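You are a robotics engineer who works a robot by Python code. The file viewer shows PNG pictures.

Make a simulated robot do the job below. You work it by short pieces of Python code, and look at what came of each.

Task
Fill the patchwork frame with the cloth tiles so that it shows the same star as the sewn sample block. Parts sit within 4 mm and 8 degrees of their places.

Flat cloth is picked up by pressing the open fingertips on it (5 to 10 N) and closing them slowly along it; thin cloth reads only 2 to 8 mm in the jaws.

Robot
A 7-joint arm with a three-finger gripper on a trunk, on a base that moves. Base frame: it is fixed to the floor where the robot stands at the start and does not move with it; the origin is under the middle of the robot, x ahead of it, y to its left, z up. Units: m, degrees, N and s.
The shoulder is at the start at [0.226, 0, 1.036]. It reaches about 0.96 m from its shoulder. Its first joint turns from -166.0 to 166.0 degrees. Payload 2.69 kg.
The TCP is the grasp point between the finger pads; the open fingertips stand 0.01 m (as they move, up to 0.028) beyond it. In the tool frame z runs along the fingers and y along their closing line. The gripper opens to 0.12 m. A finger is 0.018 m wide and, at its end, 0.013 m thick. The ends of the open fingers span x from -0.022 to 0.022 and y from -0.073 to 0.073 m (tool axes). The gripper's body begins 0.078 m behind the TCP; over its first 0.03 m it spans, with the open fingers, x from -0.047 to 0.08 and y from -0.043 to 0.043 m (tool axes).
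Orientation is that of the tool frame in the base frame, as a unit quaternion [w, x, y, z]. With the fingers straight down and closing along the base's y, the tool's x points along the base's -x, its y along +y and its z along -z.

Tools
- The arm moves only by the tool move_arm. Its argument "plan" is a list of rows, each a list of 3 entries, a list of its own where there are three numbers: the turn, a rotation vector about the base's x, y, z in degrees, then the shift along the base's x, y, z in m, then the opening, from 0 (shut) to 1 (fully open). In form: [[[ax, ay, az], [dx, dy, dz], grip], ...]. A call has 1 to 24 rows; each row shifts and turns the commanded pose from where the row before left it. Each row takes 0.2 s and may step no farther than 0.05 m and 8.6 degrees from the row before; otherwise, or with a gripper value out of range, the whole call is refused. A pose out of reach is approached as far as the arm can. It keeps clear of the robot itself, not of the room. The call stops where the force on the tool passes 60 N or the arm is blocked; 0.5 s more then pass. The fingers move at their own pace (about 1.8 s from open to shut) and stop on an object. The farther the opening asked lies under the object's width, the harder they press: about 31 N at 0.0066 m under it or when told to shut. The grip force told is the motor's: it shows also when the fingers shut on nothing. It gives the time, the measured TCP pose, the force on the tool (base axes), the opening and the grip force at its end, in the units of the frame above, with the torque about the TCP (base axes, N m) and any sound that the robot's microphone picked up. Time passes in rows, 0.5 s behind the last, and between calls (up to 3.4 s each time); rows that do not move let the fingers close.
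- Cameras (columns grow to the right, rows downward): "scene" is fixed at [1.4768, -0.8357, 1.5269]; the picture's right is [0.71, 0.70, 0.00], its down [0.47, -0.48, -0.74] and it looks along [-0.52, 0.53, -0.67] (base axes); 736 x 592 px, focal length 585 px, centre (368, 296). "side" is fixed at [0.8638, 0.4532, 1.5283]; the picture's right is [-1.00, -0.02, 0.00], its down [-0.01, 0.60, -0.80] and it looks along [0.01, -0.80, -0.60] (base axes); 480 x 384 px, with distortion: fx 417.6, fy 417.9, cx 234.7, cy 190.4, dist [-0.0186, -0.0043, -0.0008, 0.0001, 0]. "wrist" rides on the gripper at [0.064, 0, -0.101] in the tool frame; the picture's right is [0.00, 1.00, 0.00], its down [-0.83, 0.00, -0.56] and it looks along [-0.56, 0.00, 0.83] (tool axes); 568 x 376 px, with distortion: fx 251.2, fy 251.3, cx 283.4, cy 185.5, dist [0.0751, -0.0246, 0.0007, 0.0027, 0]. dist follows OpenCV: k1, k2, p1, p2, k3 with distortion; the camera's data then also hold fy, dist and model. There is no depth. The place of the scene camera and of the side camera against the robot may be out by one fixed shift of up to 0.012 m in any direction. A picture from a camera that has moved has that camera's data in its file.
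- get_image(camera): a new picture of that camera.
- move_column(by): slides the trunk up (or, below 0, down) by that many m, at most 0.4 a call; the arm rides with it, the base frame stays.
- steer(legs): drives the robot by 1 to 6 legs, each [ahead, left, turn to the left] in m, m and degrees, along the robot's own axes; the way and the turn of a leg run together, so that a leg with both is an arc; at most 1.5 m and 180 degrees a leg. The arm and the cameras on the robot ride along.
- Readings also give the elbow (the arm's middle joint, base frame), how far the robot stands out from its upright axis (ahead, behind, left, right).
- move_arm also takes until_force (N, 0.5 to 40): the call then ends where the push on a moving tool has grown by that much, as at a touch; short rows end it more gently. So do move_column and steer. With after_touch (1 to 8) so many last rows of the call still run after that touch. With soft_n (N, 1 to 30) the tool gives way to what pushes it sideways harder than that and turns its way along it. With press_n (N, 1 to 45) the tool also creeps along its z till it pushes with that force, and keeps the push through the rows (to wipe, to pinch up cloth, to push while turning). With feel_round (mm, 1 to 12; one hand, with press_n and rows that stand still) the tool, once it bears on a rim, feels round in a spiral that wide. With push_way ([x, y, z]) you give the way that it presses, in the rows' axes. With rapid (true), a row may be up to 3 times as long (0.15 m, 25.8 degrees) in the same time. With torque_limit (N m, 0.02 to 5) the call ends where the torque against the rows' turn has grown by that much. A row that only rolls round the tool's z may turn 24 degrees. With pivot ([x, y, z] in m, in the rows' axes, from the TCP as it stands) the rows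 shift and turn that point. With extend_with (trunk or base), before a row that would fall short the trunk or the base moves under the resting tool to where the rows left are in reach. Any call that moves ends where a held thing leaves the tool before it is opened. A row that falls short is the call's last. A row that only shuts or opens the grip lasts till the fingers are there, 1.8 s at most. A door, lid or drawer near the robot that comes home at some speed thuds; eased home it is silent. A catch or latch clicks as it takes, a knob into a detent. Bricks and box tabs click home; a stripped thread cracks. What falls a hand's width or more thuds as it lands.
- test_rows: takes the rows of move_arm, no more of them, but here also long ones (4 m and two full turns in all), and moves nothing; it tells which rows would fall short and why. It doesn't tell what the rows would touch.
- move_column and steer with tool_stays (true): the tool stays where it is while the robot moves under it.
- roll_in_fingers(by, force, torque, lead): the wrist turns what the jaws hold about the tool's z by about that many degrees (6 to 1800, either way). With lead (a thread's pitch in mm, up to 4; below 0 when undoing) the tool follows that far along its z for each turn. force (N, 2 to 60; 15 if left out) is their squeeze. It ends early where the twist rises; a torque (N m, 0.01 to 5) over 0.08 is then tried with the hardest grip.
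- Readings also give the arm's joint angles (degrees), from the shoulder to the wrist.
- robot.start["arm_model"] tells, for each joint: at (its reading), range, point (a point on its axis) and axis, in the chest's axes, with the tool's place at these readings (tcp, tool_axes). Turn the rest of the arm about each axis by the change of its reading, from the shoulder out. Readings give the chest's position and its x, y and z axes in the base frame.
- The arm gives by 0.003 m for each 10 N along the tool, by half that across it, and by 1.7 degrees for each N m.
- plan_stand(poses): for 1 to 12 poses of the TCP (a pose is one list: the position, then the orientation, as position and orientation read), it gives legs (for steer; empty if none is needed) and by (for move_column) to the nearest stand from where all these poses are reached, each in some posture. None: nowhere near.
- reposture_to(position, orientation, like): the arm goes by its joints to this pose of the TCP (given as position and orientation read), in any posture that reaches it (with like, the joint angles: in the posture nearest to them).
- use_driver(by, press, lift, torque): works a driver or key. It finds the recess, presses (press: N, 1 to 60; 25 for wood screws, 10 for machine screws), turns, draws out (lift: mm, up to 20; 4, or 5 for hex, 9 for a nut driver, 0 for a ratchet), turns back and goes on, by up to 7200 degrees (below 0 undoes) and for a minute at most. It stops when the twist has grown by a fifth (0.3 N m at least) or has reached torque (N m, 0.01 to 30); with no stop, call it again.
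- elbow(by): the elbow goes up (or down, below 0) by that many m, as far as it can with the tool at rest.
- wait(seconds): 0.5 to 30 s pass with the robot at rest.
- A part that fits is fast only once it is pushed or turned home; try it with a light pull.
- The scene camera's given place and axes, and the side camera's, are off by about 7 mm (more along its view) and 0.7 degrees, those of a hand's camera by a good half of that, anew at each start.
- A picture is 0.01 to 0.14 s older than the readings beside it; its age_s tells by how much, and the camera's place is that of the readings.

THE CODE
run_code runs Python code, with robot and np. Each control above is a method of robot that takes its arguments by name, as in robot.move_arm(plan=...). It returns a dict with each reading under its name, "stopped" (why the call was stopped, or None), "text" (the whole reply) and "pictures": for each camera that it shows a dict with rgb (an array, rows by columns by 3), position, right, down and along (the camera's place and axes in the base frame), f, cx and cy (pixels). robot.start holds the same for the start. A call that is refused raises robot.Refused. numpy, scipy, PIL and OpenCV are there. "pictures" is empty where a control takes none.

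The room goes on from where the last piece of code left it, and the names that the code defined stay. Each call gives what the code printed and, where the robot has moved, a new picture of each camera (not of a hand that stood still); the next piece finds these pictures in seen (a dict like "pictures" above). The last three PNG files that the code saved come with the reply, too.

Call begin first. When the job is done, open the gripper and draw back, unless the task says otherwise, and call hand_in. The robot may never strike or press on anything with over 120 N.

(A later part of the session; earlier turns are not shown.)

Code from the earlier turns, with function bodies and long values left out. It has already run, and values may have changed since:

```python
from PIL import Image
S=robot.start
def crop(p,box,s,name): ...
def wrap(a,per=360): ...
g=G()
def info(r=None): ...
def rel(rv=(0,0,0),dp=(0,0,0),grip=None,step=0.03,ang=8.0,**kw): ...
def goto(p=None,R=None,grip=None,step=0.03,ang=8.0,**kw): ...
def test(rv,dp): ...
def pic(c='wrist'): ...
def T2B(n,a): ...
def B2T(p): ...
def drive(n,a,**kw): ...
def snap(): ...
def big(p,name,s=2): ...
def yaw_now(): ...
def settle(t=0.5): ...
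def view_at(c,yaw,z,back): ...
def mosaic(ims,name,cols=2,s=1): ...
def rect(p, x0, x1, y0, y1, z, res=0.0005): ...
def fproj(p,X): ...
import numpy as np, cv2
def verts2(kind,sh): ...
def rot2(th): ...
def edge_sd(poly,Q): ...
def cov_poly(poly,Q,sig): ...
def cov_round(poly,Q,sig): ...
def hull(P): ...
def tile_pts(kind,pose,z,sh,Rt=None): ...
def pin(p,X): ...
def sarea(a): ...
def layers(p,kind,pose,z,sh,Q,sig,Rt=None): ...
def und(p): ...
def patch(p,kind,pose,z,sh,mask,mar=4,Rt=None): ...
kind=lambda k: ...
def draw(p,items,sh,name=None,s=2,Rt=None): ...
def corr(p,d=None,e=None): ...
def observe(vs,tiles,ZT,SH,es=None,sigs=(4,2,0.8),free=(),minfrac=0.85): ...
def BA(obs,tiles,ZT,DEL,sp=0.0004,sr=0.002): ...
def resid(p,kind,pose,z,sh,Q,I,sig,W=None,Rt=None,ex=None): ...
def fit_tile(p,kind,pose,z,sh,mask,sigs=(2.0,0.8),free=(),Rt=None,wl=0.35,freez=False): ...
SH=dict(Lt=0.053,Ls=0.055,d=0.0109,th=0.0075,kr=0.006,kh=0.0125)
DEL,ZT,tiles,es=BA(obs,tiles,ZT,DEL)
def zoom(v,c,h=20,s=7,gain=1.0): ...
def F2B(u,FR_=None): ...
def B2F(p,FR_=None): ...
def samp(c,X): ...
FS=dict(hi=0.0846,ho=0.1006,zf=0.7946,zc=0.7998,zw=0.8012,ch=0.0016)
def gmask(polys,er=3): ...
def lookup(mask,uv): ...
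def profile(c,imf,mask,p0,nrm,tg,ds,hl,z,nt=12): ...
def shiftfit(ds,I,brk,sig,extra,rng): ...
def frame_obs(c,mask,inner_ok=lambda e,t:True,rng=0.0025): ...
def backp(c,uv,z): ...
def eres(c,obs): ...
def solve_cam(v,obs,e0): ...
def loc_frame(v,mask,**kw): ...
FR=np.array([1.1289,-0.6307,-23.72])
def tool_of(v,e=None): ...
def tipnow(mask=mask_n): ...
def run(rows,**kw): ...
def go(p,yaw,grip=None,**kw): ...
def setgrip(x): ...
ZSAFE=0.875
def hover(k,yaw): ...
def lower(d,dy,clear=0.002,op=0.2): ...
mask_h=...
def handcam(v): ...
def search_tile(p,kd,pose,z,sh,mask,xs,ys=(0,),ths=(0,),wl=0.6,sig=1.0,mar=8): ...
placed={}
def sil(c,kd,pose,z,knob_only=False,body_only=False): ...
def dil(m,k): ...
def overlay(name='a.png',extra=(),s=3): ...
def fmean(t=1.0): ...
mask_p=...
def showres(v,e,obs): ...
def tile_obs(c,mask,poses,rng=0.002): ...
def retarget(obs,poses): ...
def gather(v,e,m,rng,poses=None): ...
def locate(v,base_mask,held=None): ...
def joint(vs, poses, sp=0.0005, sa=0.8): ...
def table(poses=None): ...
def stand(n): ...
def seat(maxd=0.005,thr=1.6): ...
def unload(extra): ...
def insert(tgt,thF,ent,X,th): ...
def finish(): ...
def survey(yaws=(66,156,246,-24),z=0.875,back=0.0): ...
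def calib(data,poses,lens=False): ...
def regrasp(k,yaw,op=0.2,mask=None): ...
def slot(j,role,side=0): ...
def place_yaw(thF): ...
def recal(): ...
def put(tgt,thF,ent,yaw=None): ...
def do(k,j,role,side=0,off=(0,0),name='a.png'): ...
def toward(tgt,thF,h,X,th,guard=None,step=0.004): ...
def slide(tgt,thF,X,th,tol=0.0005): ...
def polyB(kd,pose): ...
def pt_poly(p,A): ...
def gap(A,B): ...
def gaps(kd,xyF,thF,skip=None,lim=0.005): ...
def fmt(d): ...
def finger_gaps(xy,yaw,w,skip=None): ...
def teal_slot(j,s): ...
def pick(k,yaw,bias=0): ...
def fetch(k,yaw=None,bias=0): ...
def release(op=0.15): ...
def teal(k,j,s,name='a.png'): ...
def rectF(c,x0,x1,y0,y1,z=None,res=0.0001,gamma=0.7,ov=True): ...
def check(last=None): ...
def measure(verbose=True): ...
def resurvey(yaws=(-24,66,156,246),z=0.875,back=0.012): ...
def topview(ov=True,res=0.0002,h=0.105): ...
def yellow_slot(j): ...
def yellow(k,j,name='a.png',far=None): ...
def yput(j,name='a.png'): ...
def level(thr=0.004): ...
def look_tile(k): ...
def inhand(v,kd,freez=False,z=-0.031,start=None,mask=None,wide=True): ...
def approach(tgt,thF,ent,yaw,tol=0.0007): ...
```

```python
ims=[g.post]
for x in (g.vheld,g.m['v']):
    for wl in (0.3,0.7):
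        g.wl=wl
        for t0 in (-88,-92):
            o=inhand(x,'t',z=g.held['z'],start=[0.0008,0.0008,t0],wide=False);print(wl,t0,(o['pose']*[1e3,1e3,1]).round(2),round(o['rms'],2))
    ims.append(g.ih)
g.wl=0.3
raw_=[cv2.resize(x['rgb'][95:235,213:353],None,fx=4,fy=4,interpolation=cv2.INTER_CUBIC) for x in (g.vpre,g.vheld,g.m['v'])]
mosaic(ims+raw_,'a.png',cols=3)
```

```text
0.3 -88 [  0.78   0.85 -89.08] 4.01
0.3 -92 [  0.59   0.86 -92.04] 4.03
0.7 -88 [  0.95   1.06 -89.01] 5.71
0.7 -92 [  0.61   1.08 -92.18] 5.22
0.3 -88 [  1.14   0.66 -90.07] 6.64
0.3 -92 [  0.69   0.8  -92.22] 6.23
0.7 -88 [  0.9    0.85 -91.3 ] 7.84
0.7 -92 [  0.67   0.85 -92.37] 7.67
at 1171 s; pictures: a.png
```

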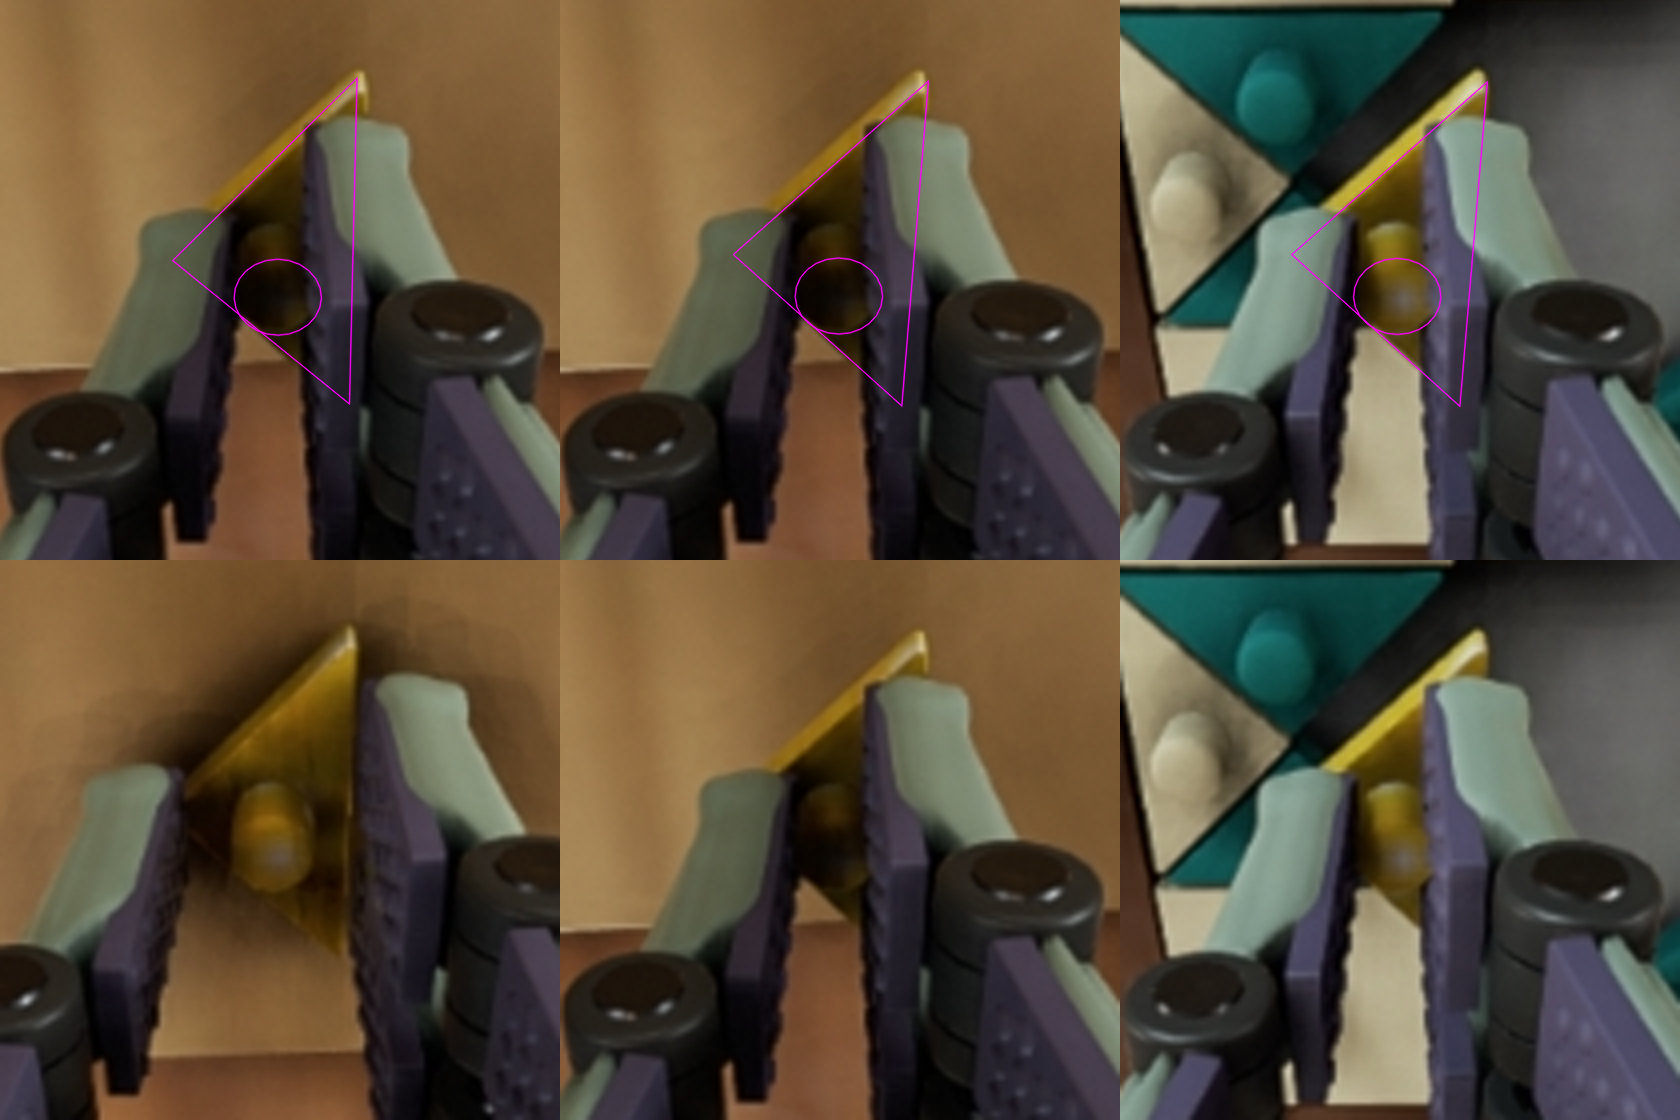

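```python
def inhand(v,kd,freez=False,z=-0.031,start=None,mask=None,wide=True):
    hc=handcam(v);mask=mask_h if mask is None else mask
    st=np.array(start if start is not None else [0,0.0,-90],float)
    if wide:
        st=search_tile(hc,kd,st,z,SH,mask,np.arange(-4.9,5.1,0.7)*1e-3,np.array([-2.4,-1.2,0,1.2,2.4] if mask is mask_p else [0.2,0.9])*1e-3,wl=g.wl)[0][1]
        st=search_tile(hc,kd,st,z,SH,mask,np.array([-0.5,0,0.5])*1e-3,np.array([-0.4,0,0.4])*1e-3,ths=np.arange(-4.5,4.6,1.5),wl=max(g.wl,0.5),sig=0.8,mar=5)[0][1]
    o=fit_tile(hc,kd,st,z,SH,mask,sigs=(0.9,0.7),freez=freez,wl=g.wl)
    g.ih=draw(hc,[(kd,o['pose'],o['z'])],SH,s=4)[4*95:4*235,4*213:4*353]
    return o
o=inhand(g.vheld,'t',z=g.held['z']);print(o['pose']*[1e3,1e3,1])
g.held['pose']=np.array([0.00065,0.00085,-92.1])
yput(1);g.ok=g.held is None;info()
```

```text
[  0.65992326   0.98547095 -90.20814844]
 finger gaps {'C2': 3.0, 'T7': 1.9, 'T8': 1.8}
 at -0.2 38.9 th 90.3 h 27.4 n 124 r 0.10 dh -0.0 -0.1 -0.3 F [0.5, -0.7, 0.2]
 at -0.3 37.4 th 90.2 h 25.0 n 124 r 0.10 dh 0.0 0.0 -0.0 F [-0.3, 0.2, 0.5]
 at 0.5 37.1 th 90.2 h 12.3 n 126 r 0.12 dh -0.0 0.0 0.1 F [-0.1, -0.3, -0.1]
 seated after 4.0 mm [0.6 0.9 1.9]
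 at -0.5 37.8 th 90.2 h -0.4 n 121 r 0.11 dh -0.1 -0.0 -0.5 F [0.8, 0.1, 1.8]
 recal dz -0.4 -> [-0.3 37.8] th 90.2
 at 0.6 40.1 th 90.2 h 1.2 n 119 r 0.11 dh 0.3 0.3 0.3 F [-0.1, -0.5, 0.3]
 at 0.6 40.0 th 90.2 h 1.2 n 120 r 0.12 dh 0.3 0.3 0.3 F [0.6, -0.3, -0.3]
 at -0.3 40.4 th 90.2 h 0.1 n 124 r 0.11 dh -0.1 0.1 -0.3 F [-0.6, -1.0, 0.0]
 seated after 1.5 mm [-0.7 -0.5  1.9]
 at -0.9 41.6 th 90.2 h 0.1 n 118 r 0.09 dh -0.2 0.1 -0.3 F [-0.2, -1.2, 2.5]
 at 0.3 41.4 th 90.2 h 0.0 n 119 r 0.10 dh -0.2 -0.2 -0.6 F [-0.9, 1.4, 2.5]
 at 0.7 40.8 th 90.3 h -0.1 n 121 r 0.10 dh -0.2 -0.3 -0.5 F [-0.5, 0.8, 3.3]
 at -0.4 39.9 th 90.1 h 0.0 n 122 r 0.10 dh -0.1 0.1 -0.4 F [0.3, 0.2, 2.0]
 fingers to knobs {'C2': 3.9, 'T7': 1.4, 'T8': 2.4} sidestep -0.5
 check n 156 r 0.13 changed {} Y3(-0.4,39.8,0.6)
p [1.1429, -0.5936, 0.8589] yaw 158.4 z [-0.001  0.006 -1.   ] F [0.5, 0.6, -0.7] w 0.1199 0.0 J [-33.9, 100.6, 94.5, 79.2, 78.9, 87.9, -40.9] base [0.3836, -0.291, -17.8] chz 1.0383
at 1213 s; pictures: scene, wrist, side, a.png
```

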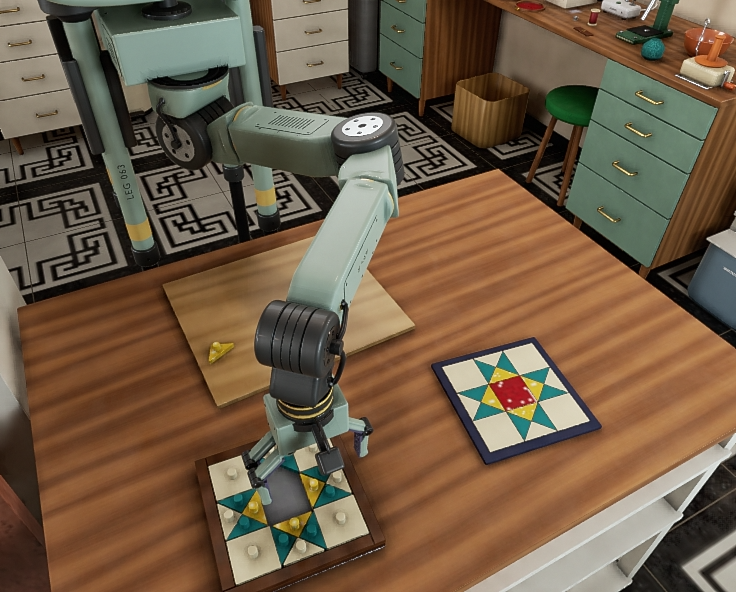

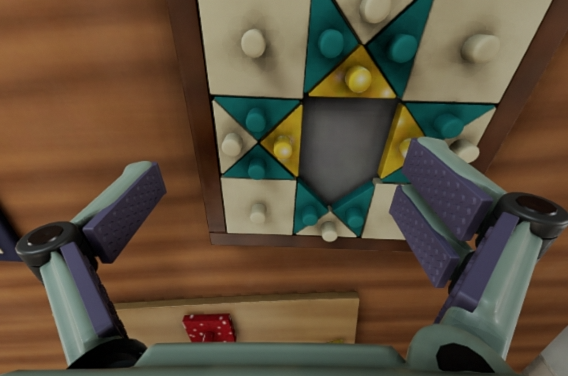

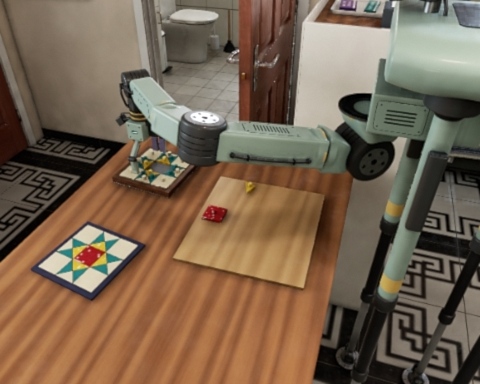

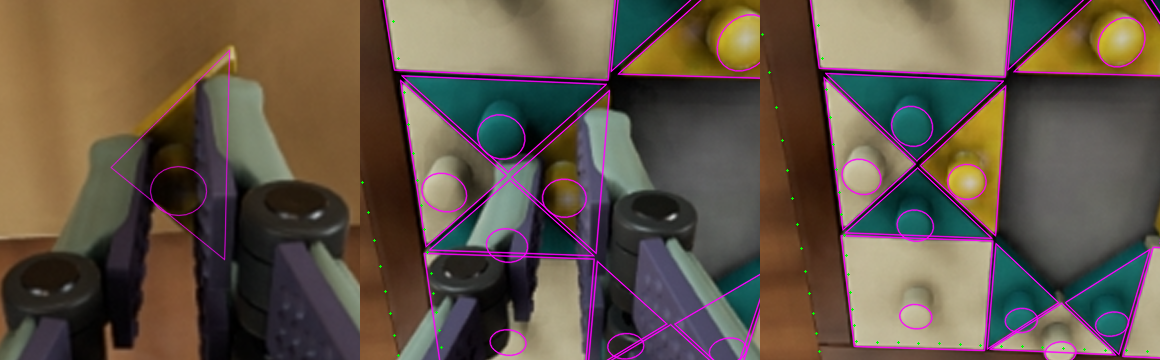

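```python
assert g.ok and g.held is None
stand(-0.50)
go(np.r_[tiles['Y4'][:2],ZSAFE],240,grip=1.0);info()
t_=test((0,0,37),(0,0,-0.045));print(t_)
if t_.startswith('every'):
    pick('Y4',274.2);info();stand(-0.22);mosaic([g.pre,g.post],'b.png')
```

```text
p [0.8426, -0.5378, 0.8788] yaw -119.9 z [-0.004 -0.    -1.   ] F [0.2, 0.5, -0.5] w 0.1199 0.1 J [-31.2, 107.1, 98.6, 81.8, 71.6, 84.5, -126.7] base [0.1125, -0.193, -18.3] chz 1.0378
every row is in reach
 levelled from [-0.0043  0.0013] to [-0.0057 -0.0002]
Y4 fit-map [ 0.5 -1.9  0. ] rms 4.6 frac 1.02 move [-1.5 -1. ] -0.2
 pre [ -1.3  -0.1 -89.2] dz -0.5 rms 4.6; pre [ -0.4   0.4 -90. ] dz 0.0 rms 4.6;
 held [  0.59   0.9  -92.23] z -31.8 rms 3.9 w 0.01 19.3
p [0.8411, -0.5371, 0.8738] yaw -85.9 z [ 0.    -0.006 -1.   ] F [0.0, 0.1, 0.2] w 0.01 19.3 J [-31.3, 109.1, 101.1, 82.9, 69.4, 81.6, -160.6] base [0.1125, -0.193, -18.3] chz 1.0363
at 1236 s; pictures: scene, wrist, side, b.png
```

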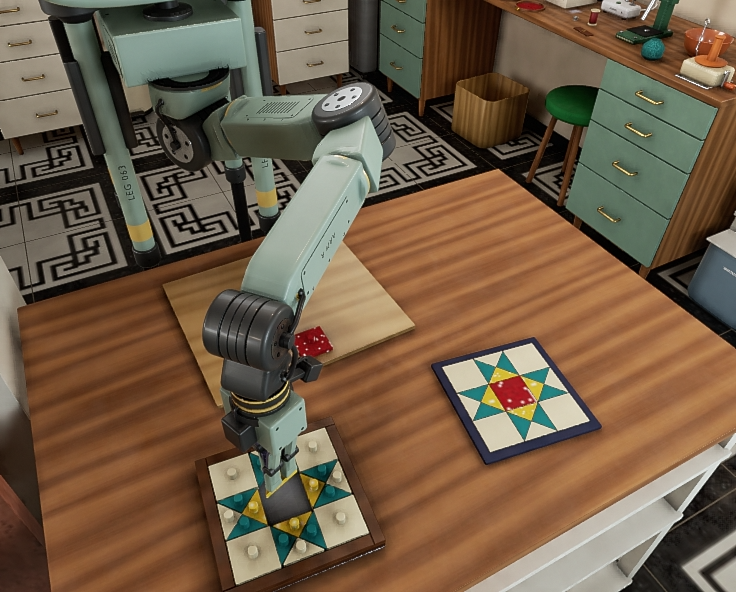

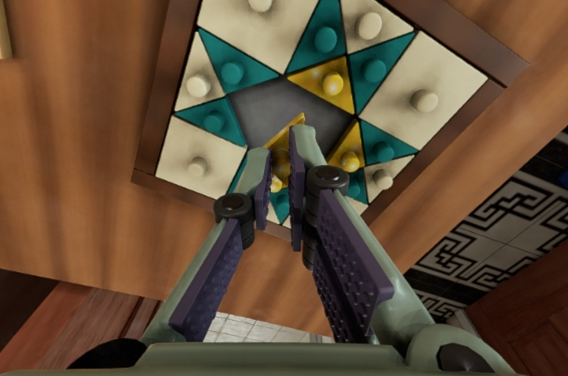

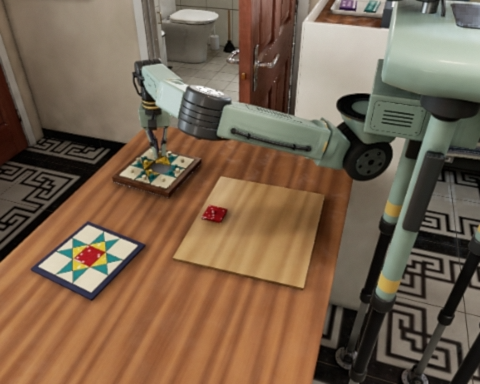

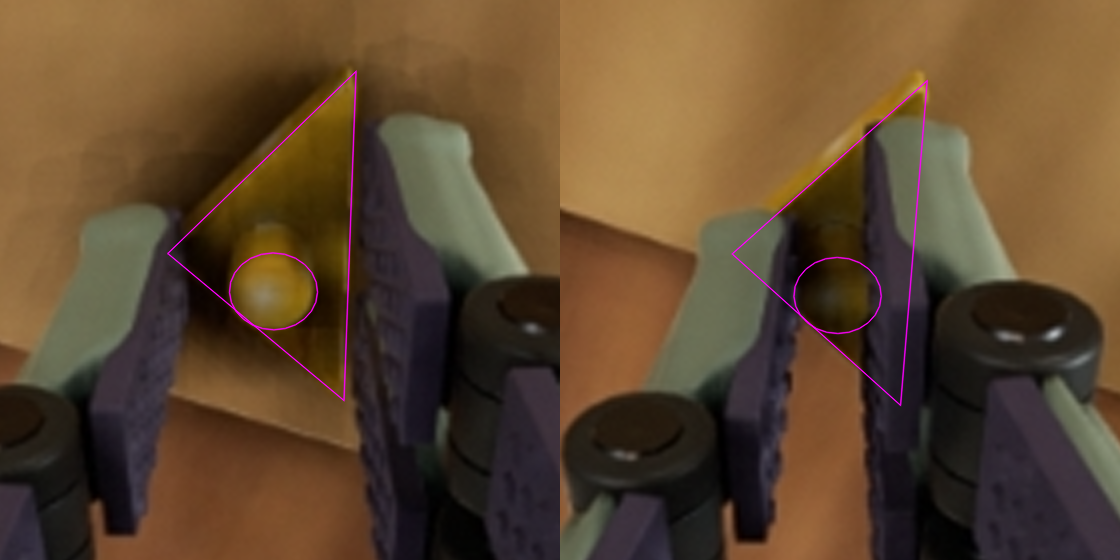

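```python
tgt,thF,ent=yellow_slot(2);print((tgt*1e3).round(1),fmt(gaps('t',tgt,thF)),fmt(gaps('t',tgt+ent,thF)))
g.ok=False;yput(2);g.ok=g.held is None
```

```text
[-40.7   0.5] {'S2': 2.5, 'S1': 2.5, 'C1': 0.6, 'T7': 3.4, 'T2': 1.1, 'T1': 1.1, 'Y3': 3.5} {'S2': 3.7, 'S1': 3.5, 'C1': 3.8, 'T3': 4.6, 'T7': 3.2, 'T2': 3.4, 'T1': 3.4, 'Y1': 4.3, 'Y3': 1.6}
 finger gaps {'C1': 2.9, 'T2': 1.9, 'T1': 1.9}
 at -37.4 1.2 th 179.8 h 28.1 n 131 r 0.11 dh -0.0 -0.0 -0.1 F [-0.3, 0.3, -0.5]
 at -37.4 1.4 th 179.8 h 11.9 n 128 r 0.12 dh -0.0 0.0 -0.0 F [0.6, 0.0, -0.1]
 at -36.8 0.1 th 179.8 h 12.9 n 132 r 0.11 dh -0.1 0.1 0.1 F [0.5, 0.7, -0.2]
 at -36.8 0.1 th 179.8 h 12.9 n 132 r 0.11 dh -0.1 0.1 0.0 F [0.0, 0.7, -0.1]
 at -37.7 0.4 th 179.8 h 11.8 n 129 r 0.11 dh -0.0 0.1 0.1 F [-0.1, -0.1, -1.0]
 seated after 4.0 mm [0.8 0.5 2.1]
 at -39.0 -0.4 th 179.8 h 0.3 n 128 r 0.12 dh -0.1 -0.3 -1.1 F [0.2, -0.1, 2.1]
 recal dz 0.3 -> [-39.   -0.5] th 179.8
 at -40.2 0.8 th 179.8 h 1.0 n 128 r 0.12 dh 0.1 -0.1 -0.4 F [-0.4, 1.0, -1.0]
 seated after 1.5 mm [ 1.  -0.4  2.2]
 at -40.3 0.7 th 179.8 h -0.0 n 127 r 0.12 dh 0.1 -0.2 -0.6 F [0.6, 0.0, 2.9]
 fingers to knobs {'C1': 3.2, 'T2': 2.3, 'T1': 1.5} sidestep 0.3
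 check n 169 r 0.11 changed {'Y4': 0.4} Y4(-40.6,1.0,-0.1)
at 1272 s; pictures: scene, wrist, side, a.png
```

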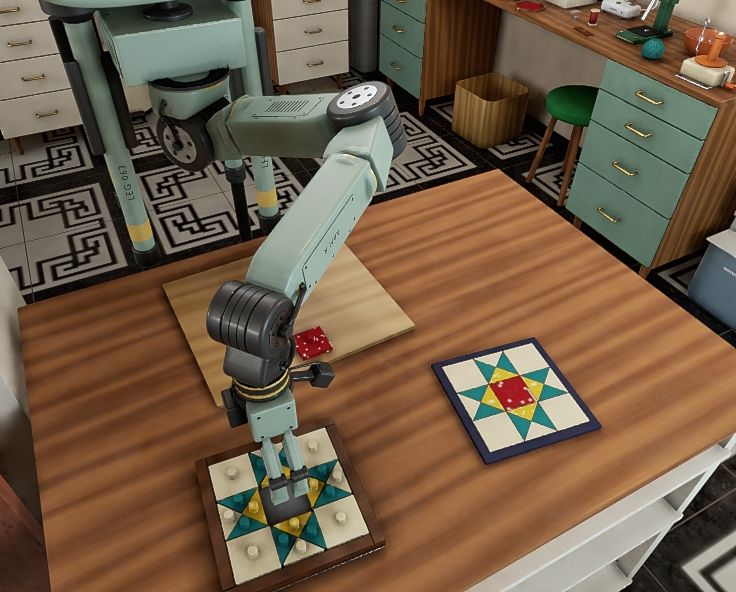

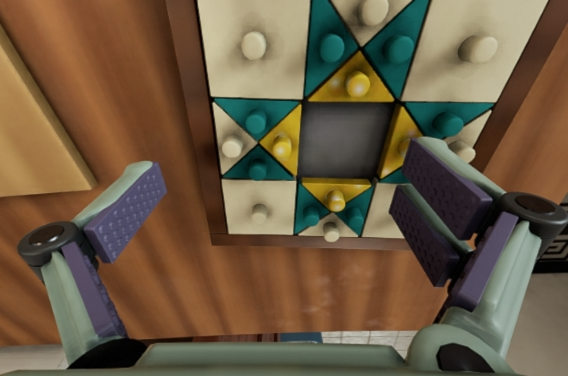

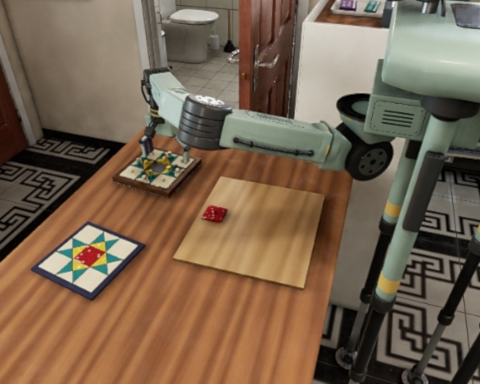

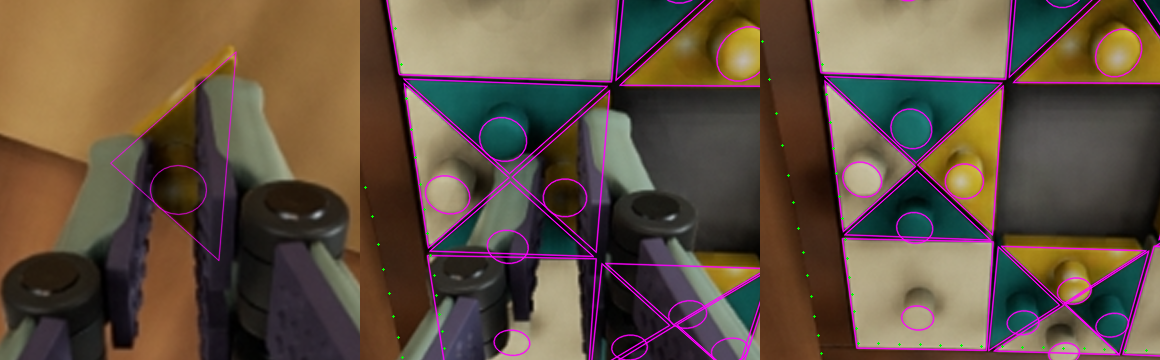

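```python
assert g.ok and g.held is None
resurvey(yaws=(246,156,66,-24))
Image.fromarray(topview(res=0.00015,h=0.06)).save('a.png')
best=max((min(gaps('s',np.array([x,y]),t).values()),x,y,t) for x in np.arange(-0.001,0.0011,0.00025) for y in np.arange(-0.001,0.0011,0.00025) for t in (-0.5,0,0.5))
print(best,fmt(gaps('s',np.array(best[1:3]),best[3])))
```

```text
S3(56.3,57.1,-0.1) S2(-56.8,-56.2,0.3) S1(-56.7,56.9,-0.0) S4(56.6,-56.4,-0.2) C4(72.5,-0.4,-0.3) C3(0.7,-72.8,-0.1) C2(-0.1,72.7,-0.0) C1(-72.5,0.5,-0.5) T5(57.5,18.1,-0.3) T6(56.2,-17.8,0.0) T4(16.8,-57.2,-0.2) T3(-16.8,-57.0,-0.8) T7(-17.2,56.8,0.1) T8(16.8,56.6,-0.0) T2(-56.7,-16.6,-0.6) T1(-56.8,17.5,-0.0) Y2(41.4,0.8,0.2) Y1(0.2,-41.4,-0.7) Y3(-0.5,39.8,1.1) Y4(-40.6,1.0,0.3)
(np.float64(0.0017592840584130184), np.float64(-0.00025), np.float64(-0.00075), 0.5) {'S3': 3.2, 'S2': 1.9, 'S1': 3.2, 'S4': 1.9, 'T5': 4.6, 'T6': 2.4, 'T4': 2.7, 'T3': 1.9, 'T7': 3.7, 'T8': 3.1, 'T2': 2.8, 'T1': 2.9, 'Y2': 3.1, 'Y1': 1.8, 'Y3': 1.9, 'Y4': 1.8}
at 1283 s; pictures: scene, wrist, side, a.png
```

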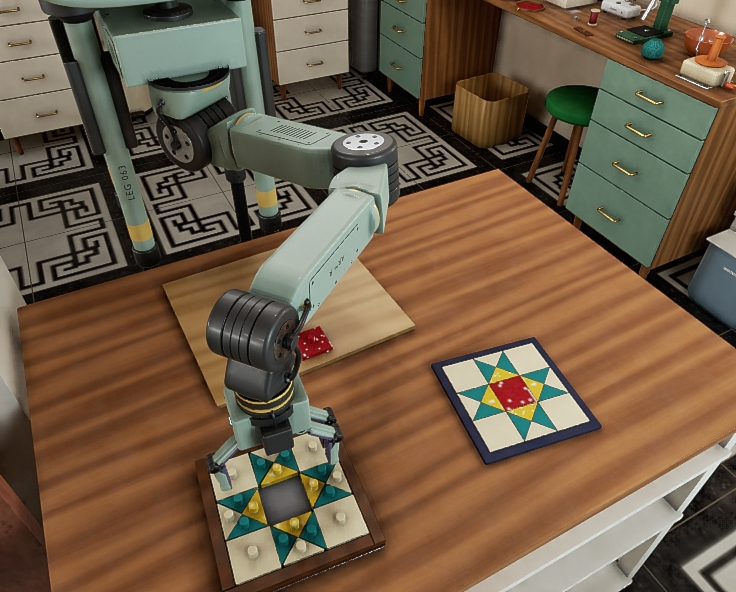

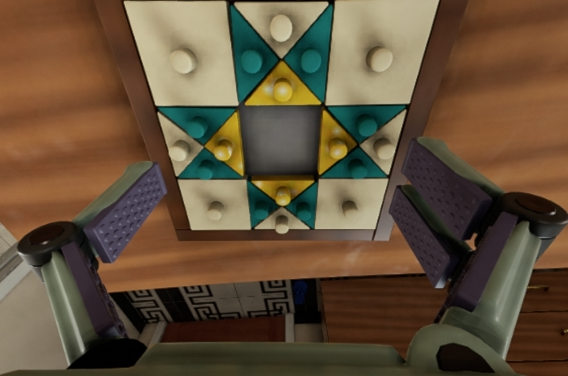

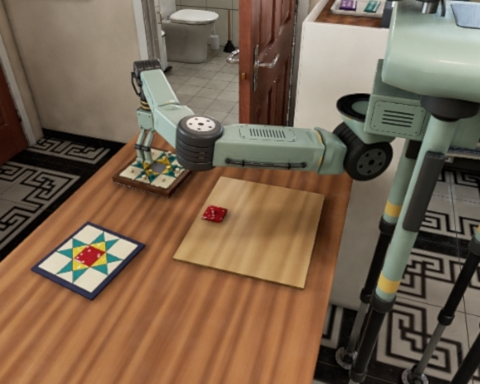

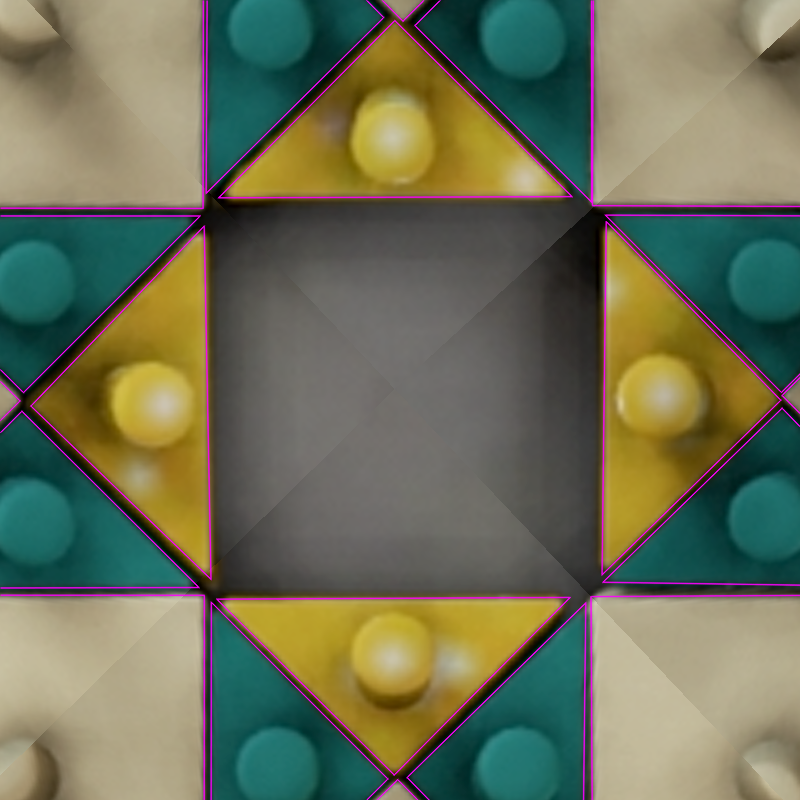

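```python
g.wl=0.5
fetch('R',70.8);mosaic([g.pre,g.post],'b.png');info()
```

```text
levelled from [0.0038 0.0051] to [-0.0044 -0.0007]
R fit-map [2.2 0.6 0.4] rms 4.9 frac 1.01 move [0.8 0.8] 0.5
 pre [  0.1   0.3 -89.1] dz -0.3 rms 5.6;
 held [  0.9    0.71 -89.81] z -32.1 rms 5.1 w 0.01 16.7
p [0.9378, -0.4167, 0.873] yaw 71.0 z [-0.004 -0.001 -1.   ] F [0.0, -0.3, -0.3] w 0.01 16.7 J [-76.4, 100.9, 82.0, 133.2, 76.4, 88.3, 33.3] base [0.3851, -0.29, -18.3] chz 1.039
at 1297 s; pictures: scene, wrist, side, b.png
```

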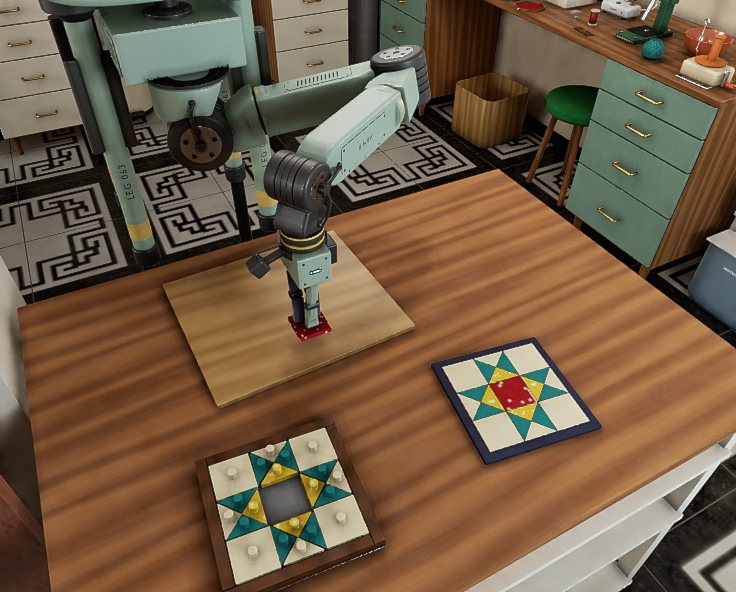

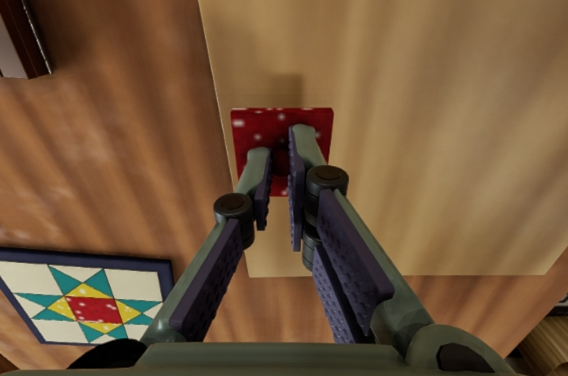

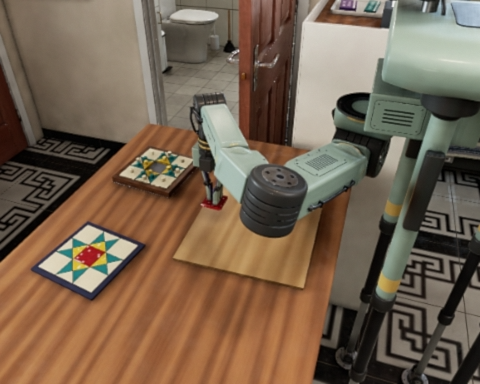

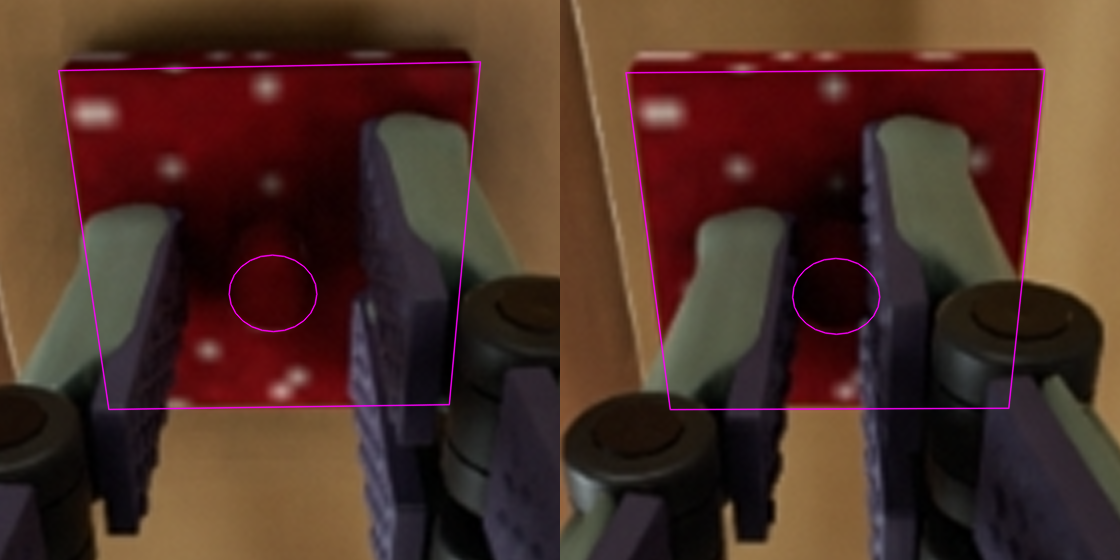

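```python
tgt=np.array([0.0002,-0.0004]);ent=np.zeros(2)
X,th=approach(tgt,0.2,ent,66,tol=0.0005)
print(fmt(gaps('s',B2F(X),th-FR[2],lim=0.0025)))
X,th=insert(tgt,0.2,ent,X,th)
overlay(extra=[('s',np.r_[X[:2],th],X[2])],s=2)
```

```text
at 0.3 1.0 th 0.7 h 26.3 n 129 r 0.15 dh -0.4 0.0 0.1 F [0.1, 0.3, -0.5]
 at -0.0 -0.2 th 0.2 h 25.2 n 132 r 0.15 dh -0.2 -0.0 -0.0 F [0.9, -0.7, -0.7]
 at 0.5 -0.6 th 0.2 h 12.6 n 120 r 0.13 dh -0.1 0.1 0.1 F [1.0, -0.2, -0.8]
{'S4': 1.4, 'T6': 1.8, 'T3': 2.2, 'Y2': 2.5, 'Y1': 2.0, 'Y3': 1.6}
 seated after 4.5 mm [ 0.  -0.1  2.9]
 at 0.9 -0.7 th 0.2 h -0.4 n 121 r 0.11 dh 0.2 0.0 -0.4 F [1.2, 0.3, 2.0]
 recal dz -0.4 -> [ 0.9 -0.9] th 0.2
 at -0.1 -0.4 th 0.3 h -0.2 n 118 r 0.11 dh 0.1 0.1 -0.4 F [0.2, 0.8, 0.6]
 seated after 0.5 mm [ 0.7 -0.2  2. ]
 at -0.1 -0.4 th 0.2 h -0.2 n 116 r 0.12 dh 0.1 0.1 -0.4 F [0.7, 0.3, 3.1]
at 1324 s; pictures: scene, wrist, side, a.png
```

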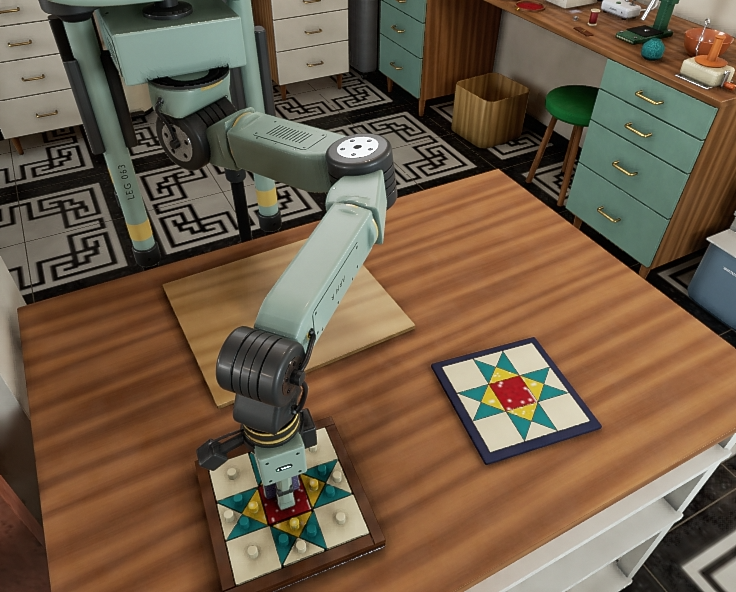

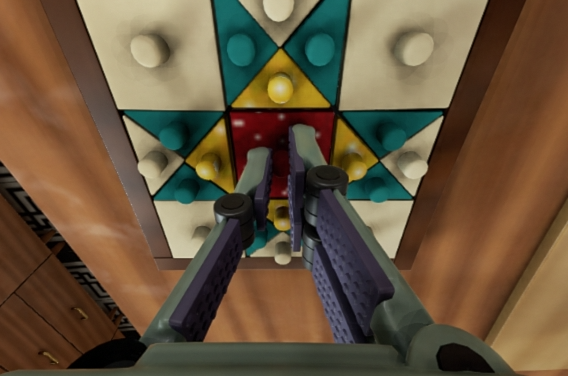

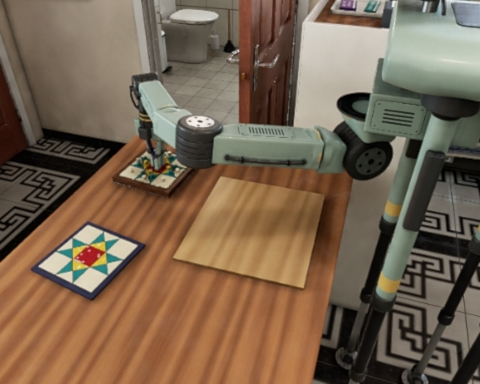

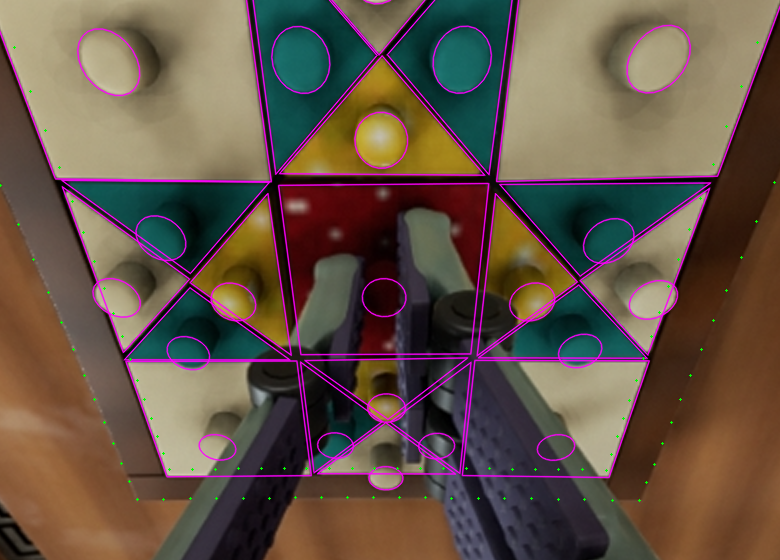

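```python
finish()
resurvey(yaws=(66,156,246,-24),z=0.885,back=0.022)
pitch=2*FS['hi']/3;rin=pitch/2*(np.sqrt(2)-1);q=pitch/2-rin
nom=[(np.array([0,0.]),'R')]+[(np.array([a,b])*pitch,'S') for a in(1,-1) for b in (1,-1)]
for j in range(4):
    u=rot2(90*j)@[1,0];w=rot2(90*j)@[0,1]
    nom+=[((pitch+q)*u,'C'),((pitch-q)*u,'Y'),(pitch*u+q*w,'T'),(pitch*u-q*w,'T')]
out={}
for p_,r_ in nom:
    k=min((k for k in placed if k[0]==r_),key=lambda k:np.linalg.norm(B2F(placed[k])-p_))
    out[k]=(round(float(np.linalg.norm(B2F(placed[k])-p_)*1e3),1),round(float(wrap(placed[k][2]-FR[2],90)),1))
print(len(out),out)
tv=topview(ov=False,res=0.0003)
go(np.r_[F2B([0,0]),0.93],-24);go([1.16,-0.25,0.93],-26);settle();vs_=snap();cs_=corr(vs_)
FRk=FR.copy();FR=np.array([1.238,-0.262,-26.5]);sm=rectF(cs_,-0.105,0.105,-0.105,0.105,z=0.79,res=0.0003,gamma=0.85,ov=False);FR=FRk
mosaic([tv,sm],'a.png')
```

```text
fingers to knobs {} sidestep 0.0
 check n 199 r 0.14 changed {} R(-0.1,-0.5,-0.3)
S3(56.5,57.0,-0.1) S2(-56.8,-56.3,0.3) S1(-56.7,57.0,0.1) S4(56.6,-56.5,-0.3) C4(72.6,-0.4,-0.5) C3(0.7,-73.0,-0.2) C2(-0.0,72.7,-0.2) C1(-72.6,0.6,-0.4) T5(57.6,18.1,0.0) T6(56.2,-17.8,-0.1) T4(16.7,-57.2,-0.2) T3(-16.8,-57.0,-0.7) T7(-17.1,56.8,0.1) T8(16.8,56.6,-0.0) T2(-56.8,-16.7,-0.8) T1(-56.6,17.5,0.1) Y2(41.4,0.8,0.2) Y1(0.3,-41.4,-0.4) Y3(-0.6,39.9,1.1) Y4(-40.6,1.0,0.2) R(-0.0,-0.6,-0.1)
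21 {'R': (0.6, -0.1), 'S3': (1.0, -0.1), 'S4': (0.6, -0.3), 'S1': (1.0, 0.1), 'S2': (0.6, 0.3), 'C4': (0.4, -0.5), 'Y2': (1.9, 0.2), 'T5': (2.2, 0.0), 'T6': (1.3, -0.1), 'C2': (0.1, -0.2), 'Y3': (0.6, 1.1), 'T7': (1.0, 0.1), 'T8': (0.6, -0.0), 'C1': (0.6, -0.4), 'Y4': (1.4, 0.2), 'T2': (0.7, -0.8), 'T1': (1.1, 0.1), 'C3': (0.8, -0.2), 'Y1': (1.7, -0.4), 'T4': (1.1, -0.2), 'T3': (0.9, -0.7)}
note: off by [-2.7 -5.1 -2. ]
at 1351 s; pictures: scene, wrist, side, a.png
```

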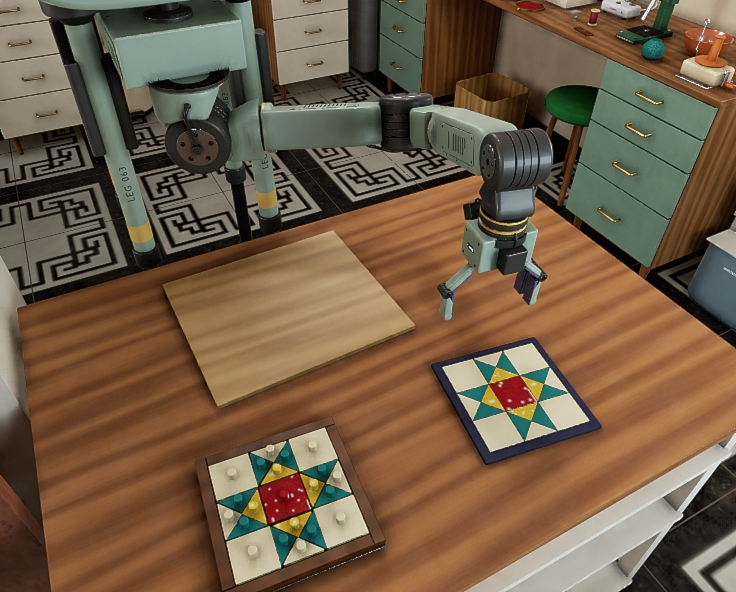

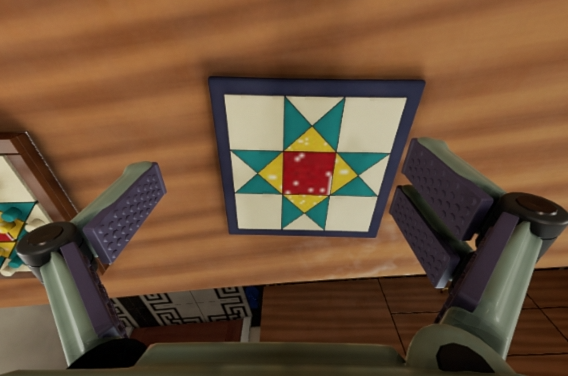

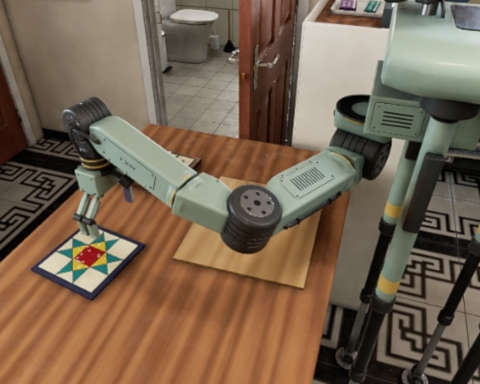

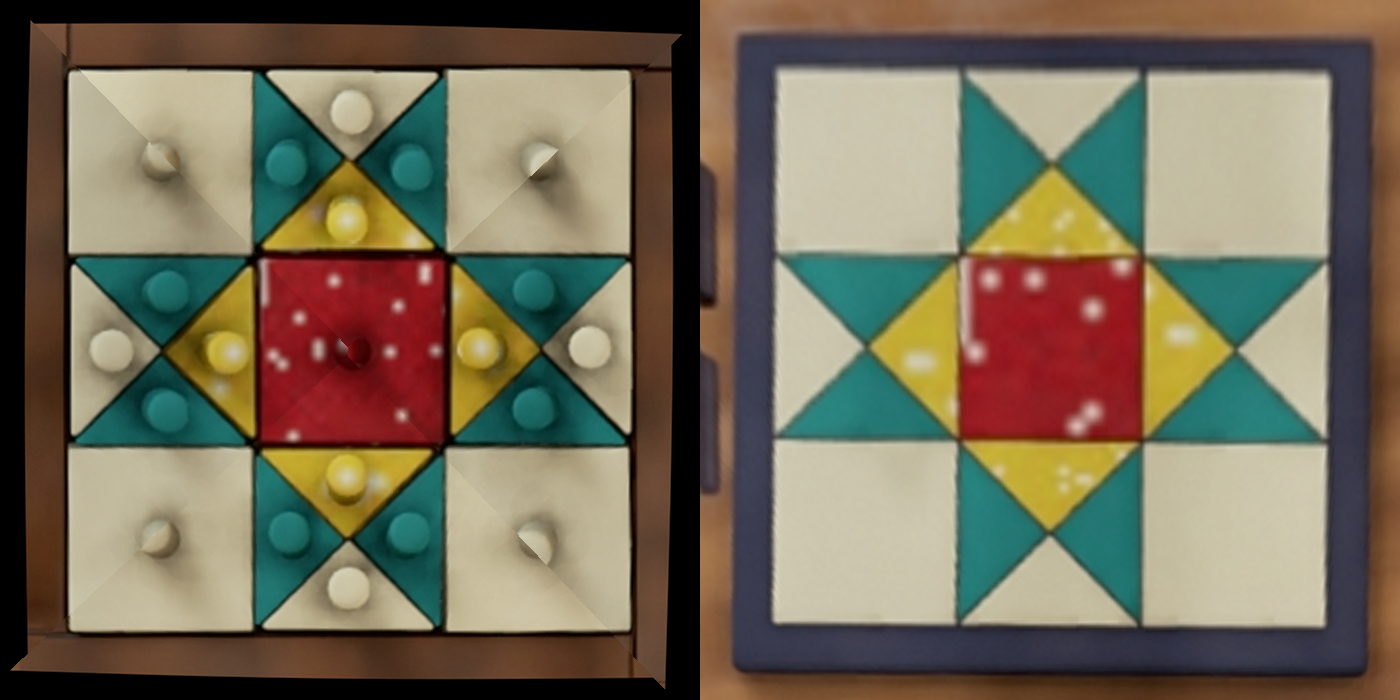

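```python
go([1.02,-0.33,1.02],0,grip=1.0)
r=drive(-0.62,0.45);settle(2.0);info()
p1=pic('scene');p0=S['pictures']['scene']
def shift(box):
    x0,y0,x1,y1=box;a=cv2.cvtColor(p0['rgb'][y0:y1,x0:x1],cv2.COLOR_RGB2GRAY).astype(np.float32);b=cv2.cvtColor(p1['rgb'][y0-6:y1+6,x0-6:x1+6],cv2.COLOR_RGB2GRAY).astype(np.float32)
    m=cv2.matchTemplate(b,a,cv2.TM_CCOEFF_NORMED);j=np.unravel_index(m.argmax(),m.shape);return (int(j[1]-6),int(j[0]-6),round(float(m.max()),2))
print('frame corners',shift((186,450,206,466)),shift((322,408,342,424)),shift((376,532,396,556)),'tray',shift((402,314,424,336)),shift((208,396,232,414)),'sample',shift((425,330,610,470)))
crop(p1,(180,400,400,592),5,'a.png')
```

```text
p [0.6542, -0.1458, 1.0221] yaw -0.3 z [ 0.     0.004 -1.   ] F [0.3, 0.3, 0.7] w 0.12 0.0 J [-81.6, 110.4, 70.0, 109.0, 63.9, 101.1, 128.2] base [0.0194, -0.098, -18.5] chz 1.0367
frame corners (0, 0, 0.97) (0, 0, 0.92) (0, 0, 0.92) tray (0, 0, 1.0) (0, 0, 0.98) sample (0, 0, 1.0)
at 1358 s; pictures: scene, wrist, side, a.png
```

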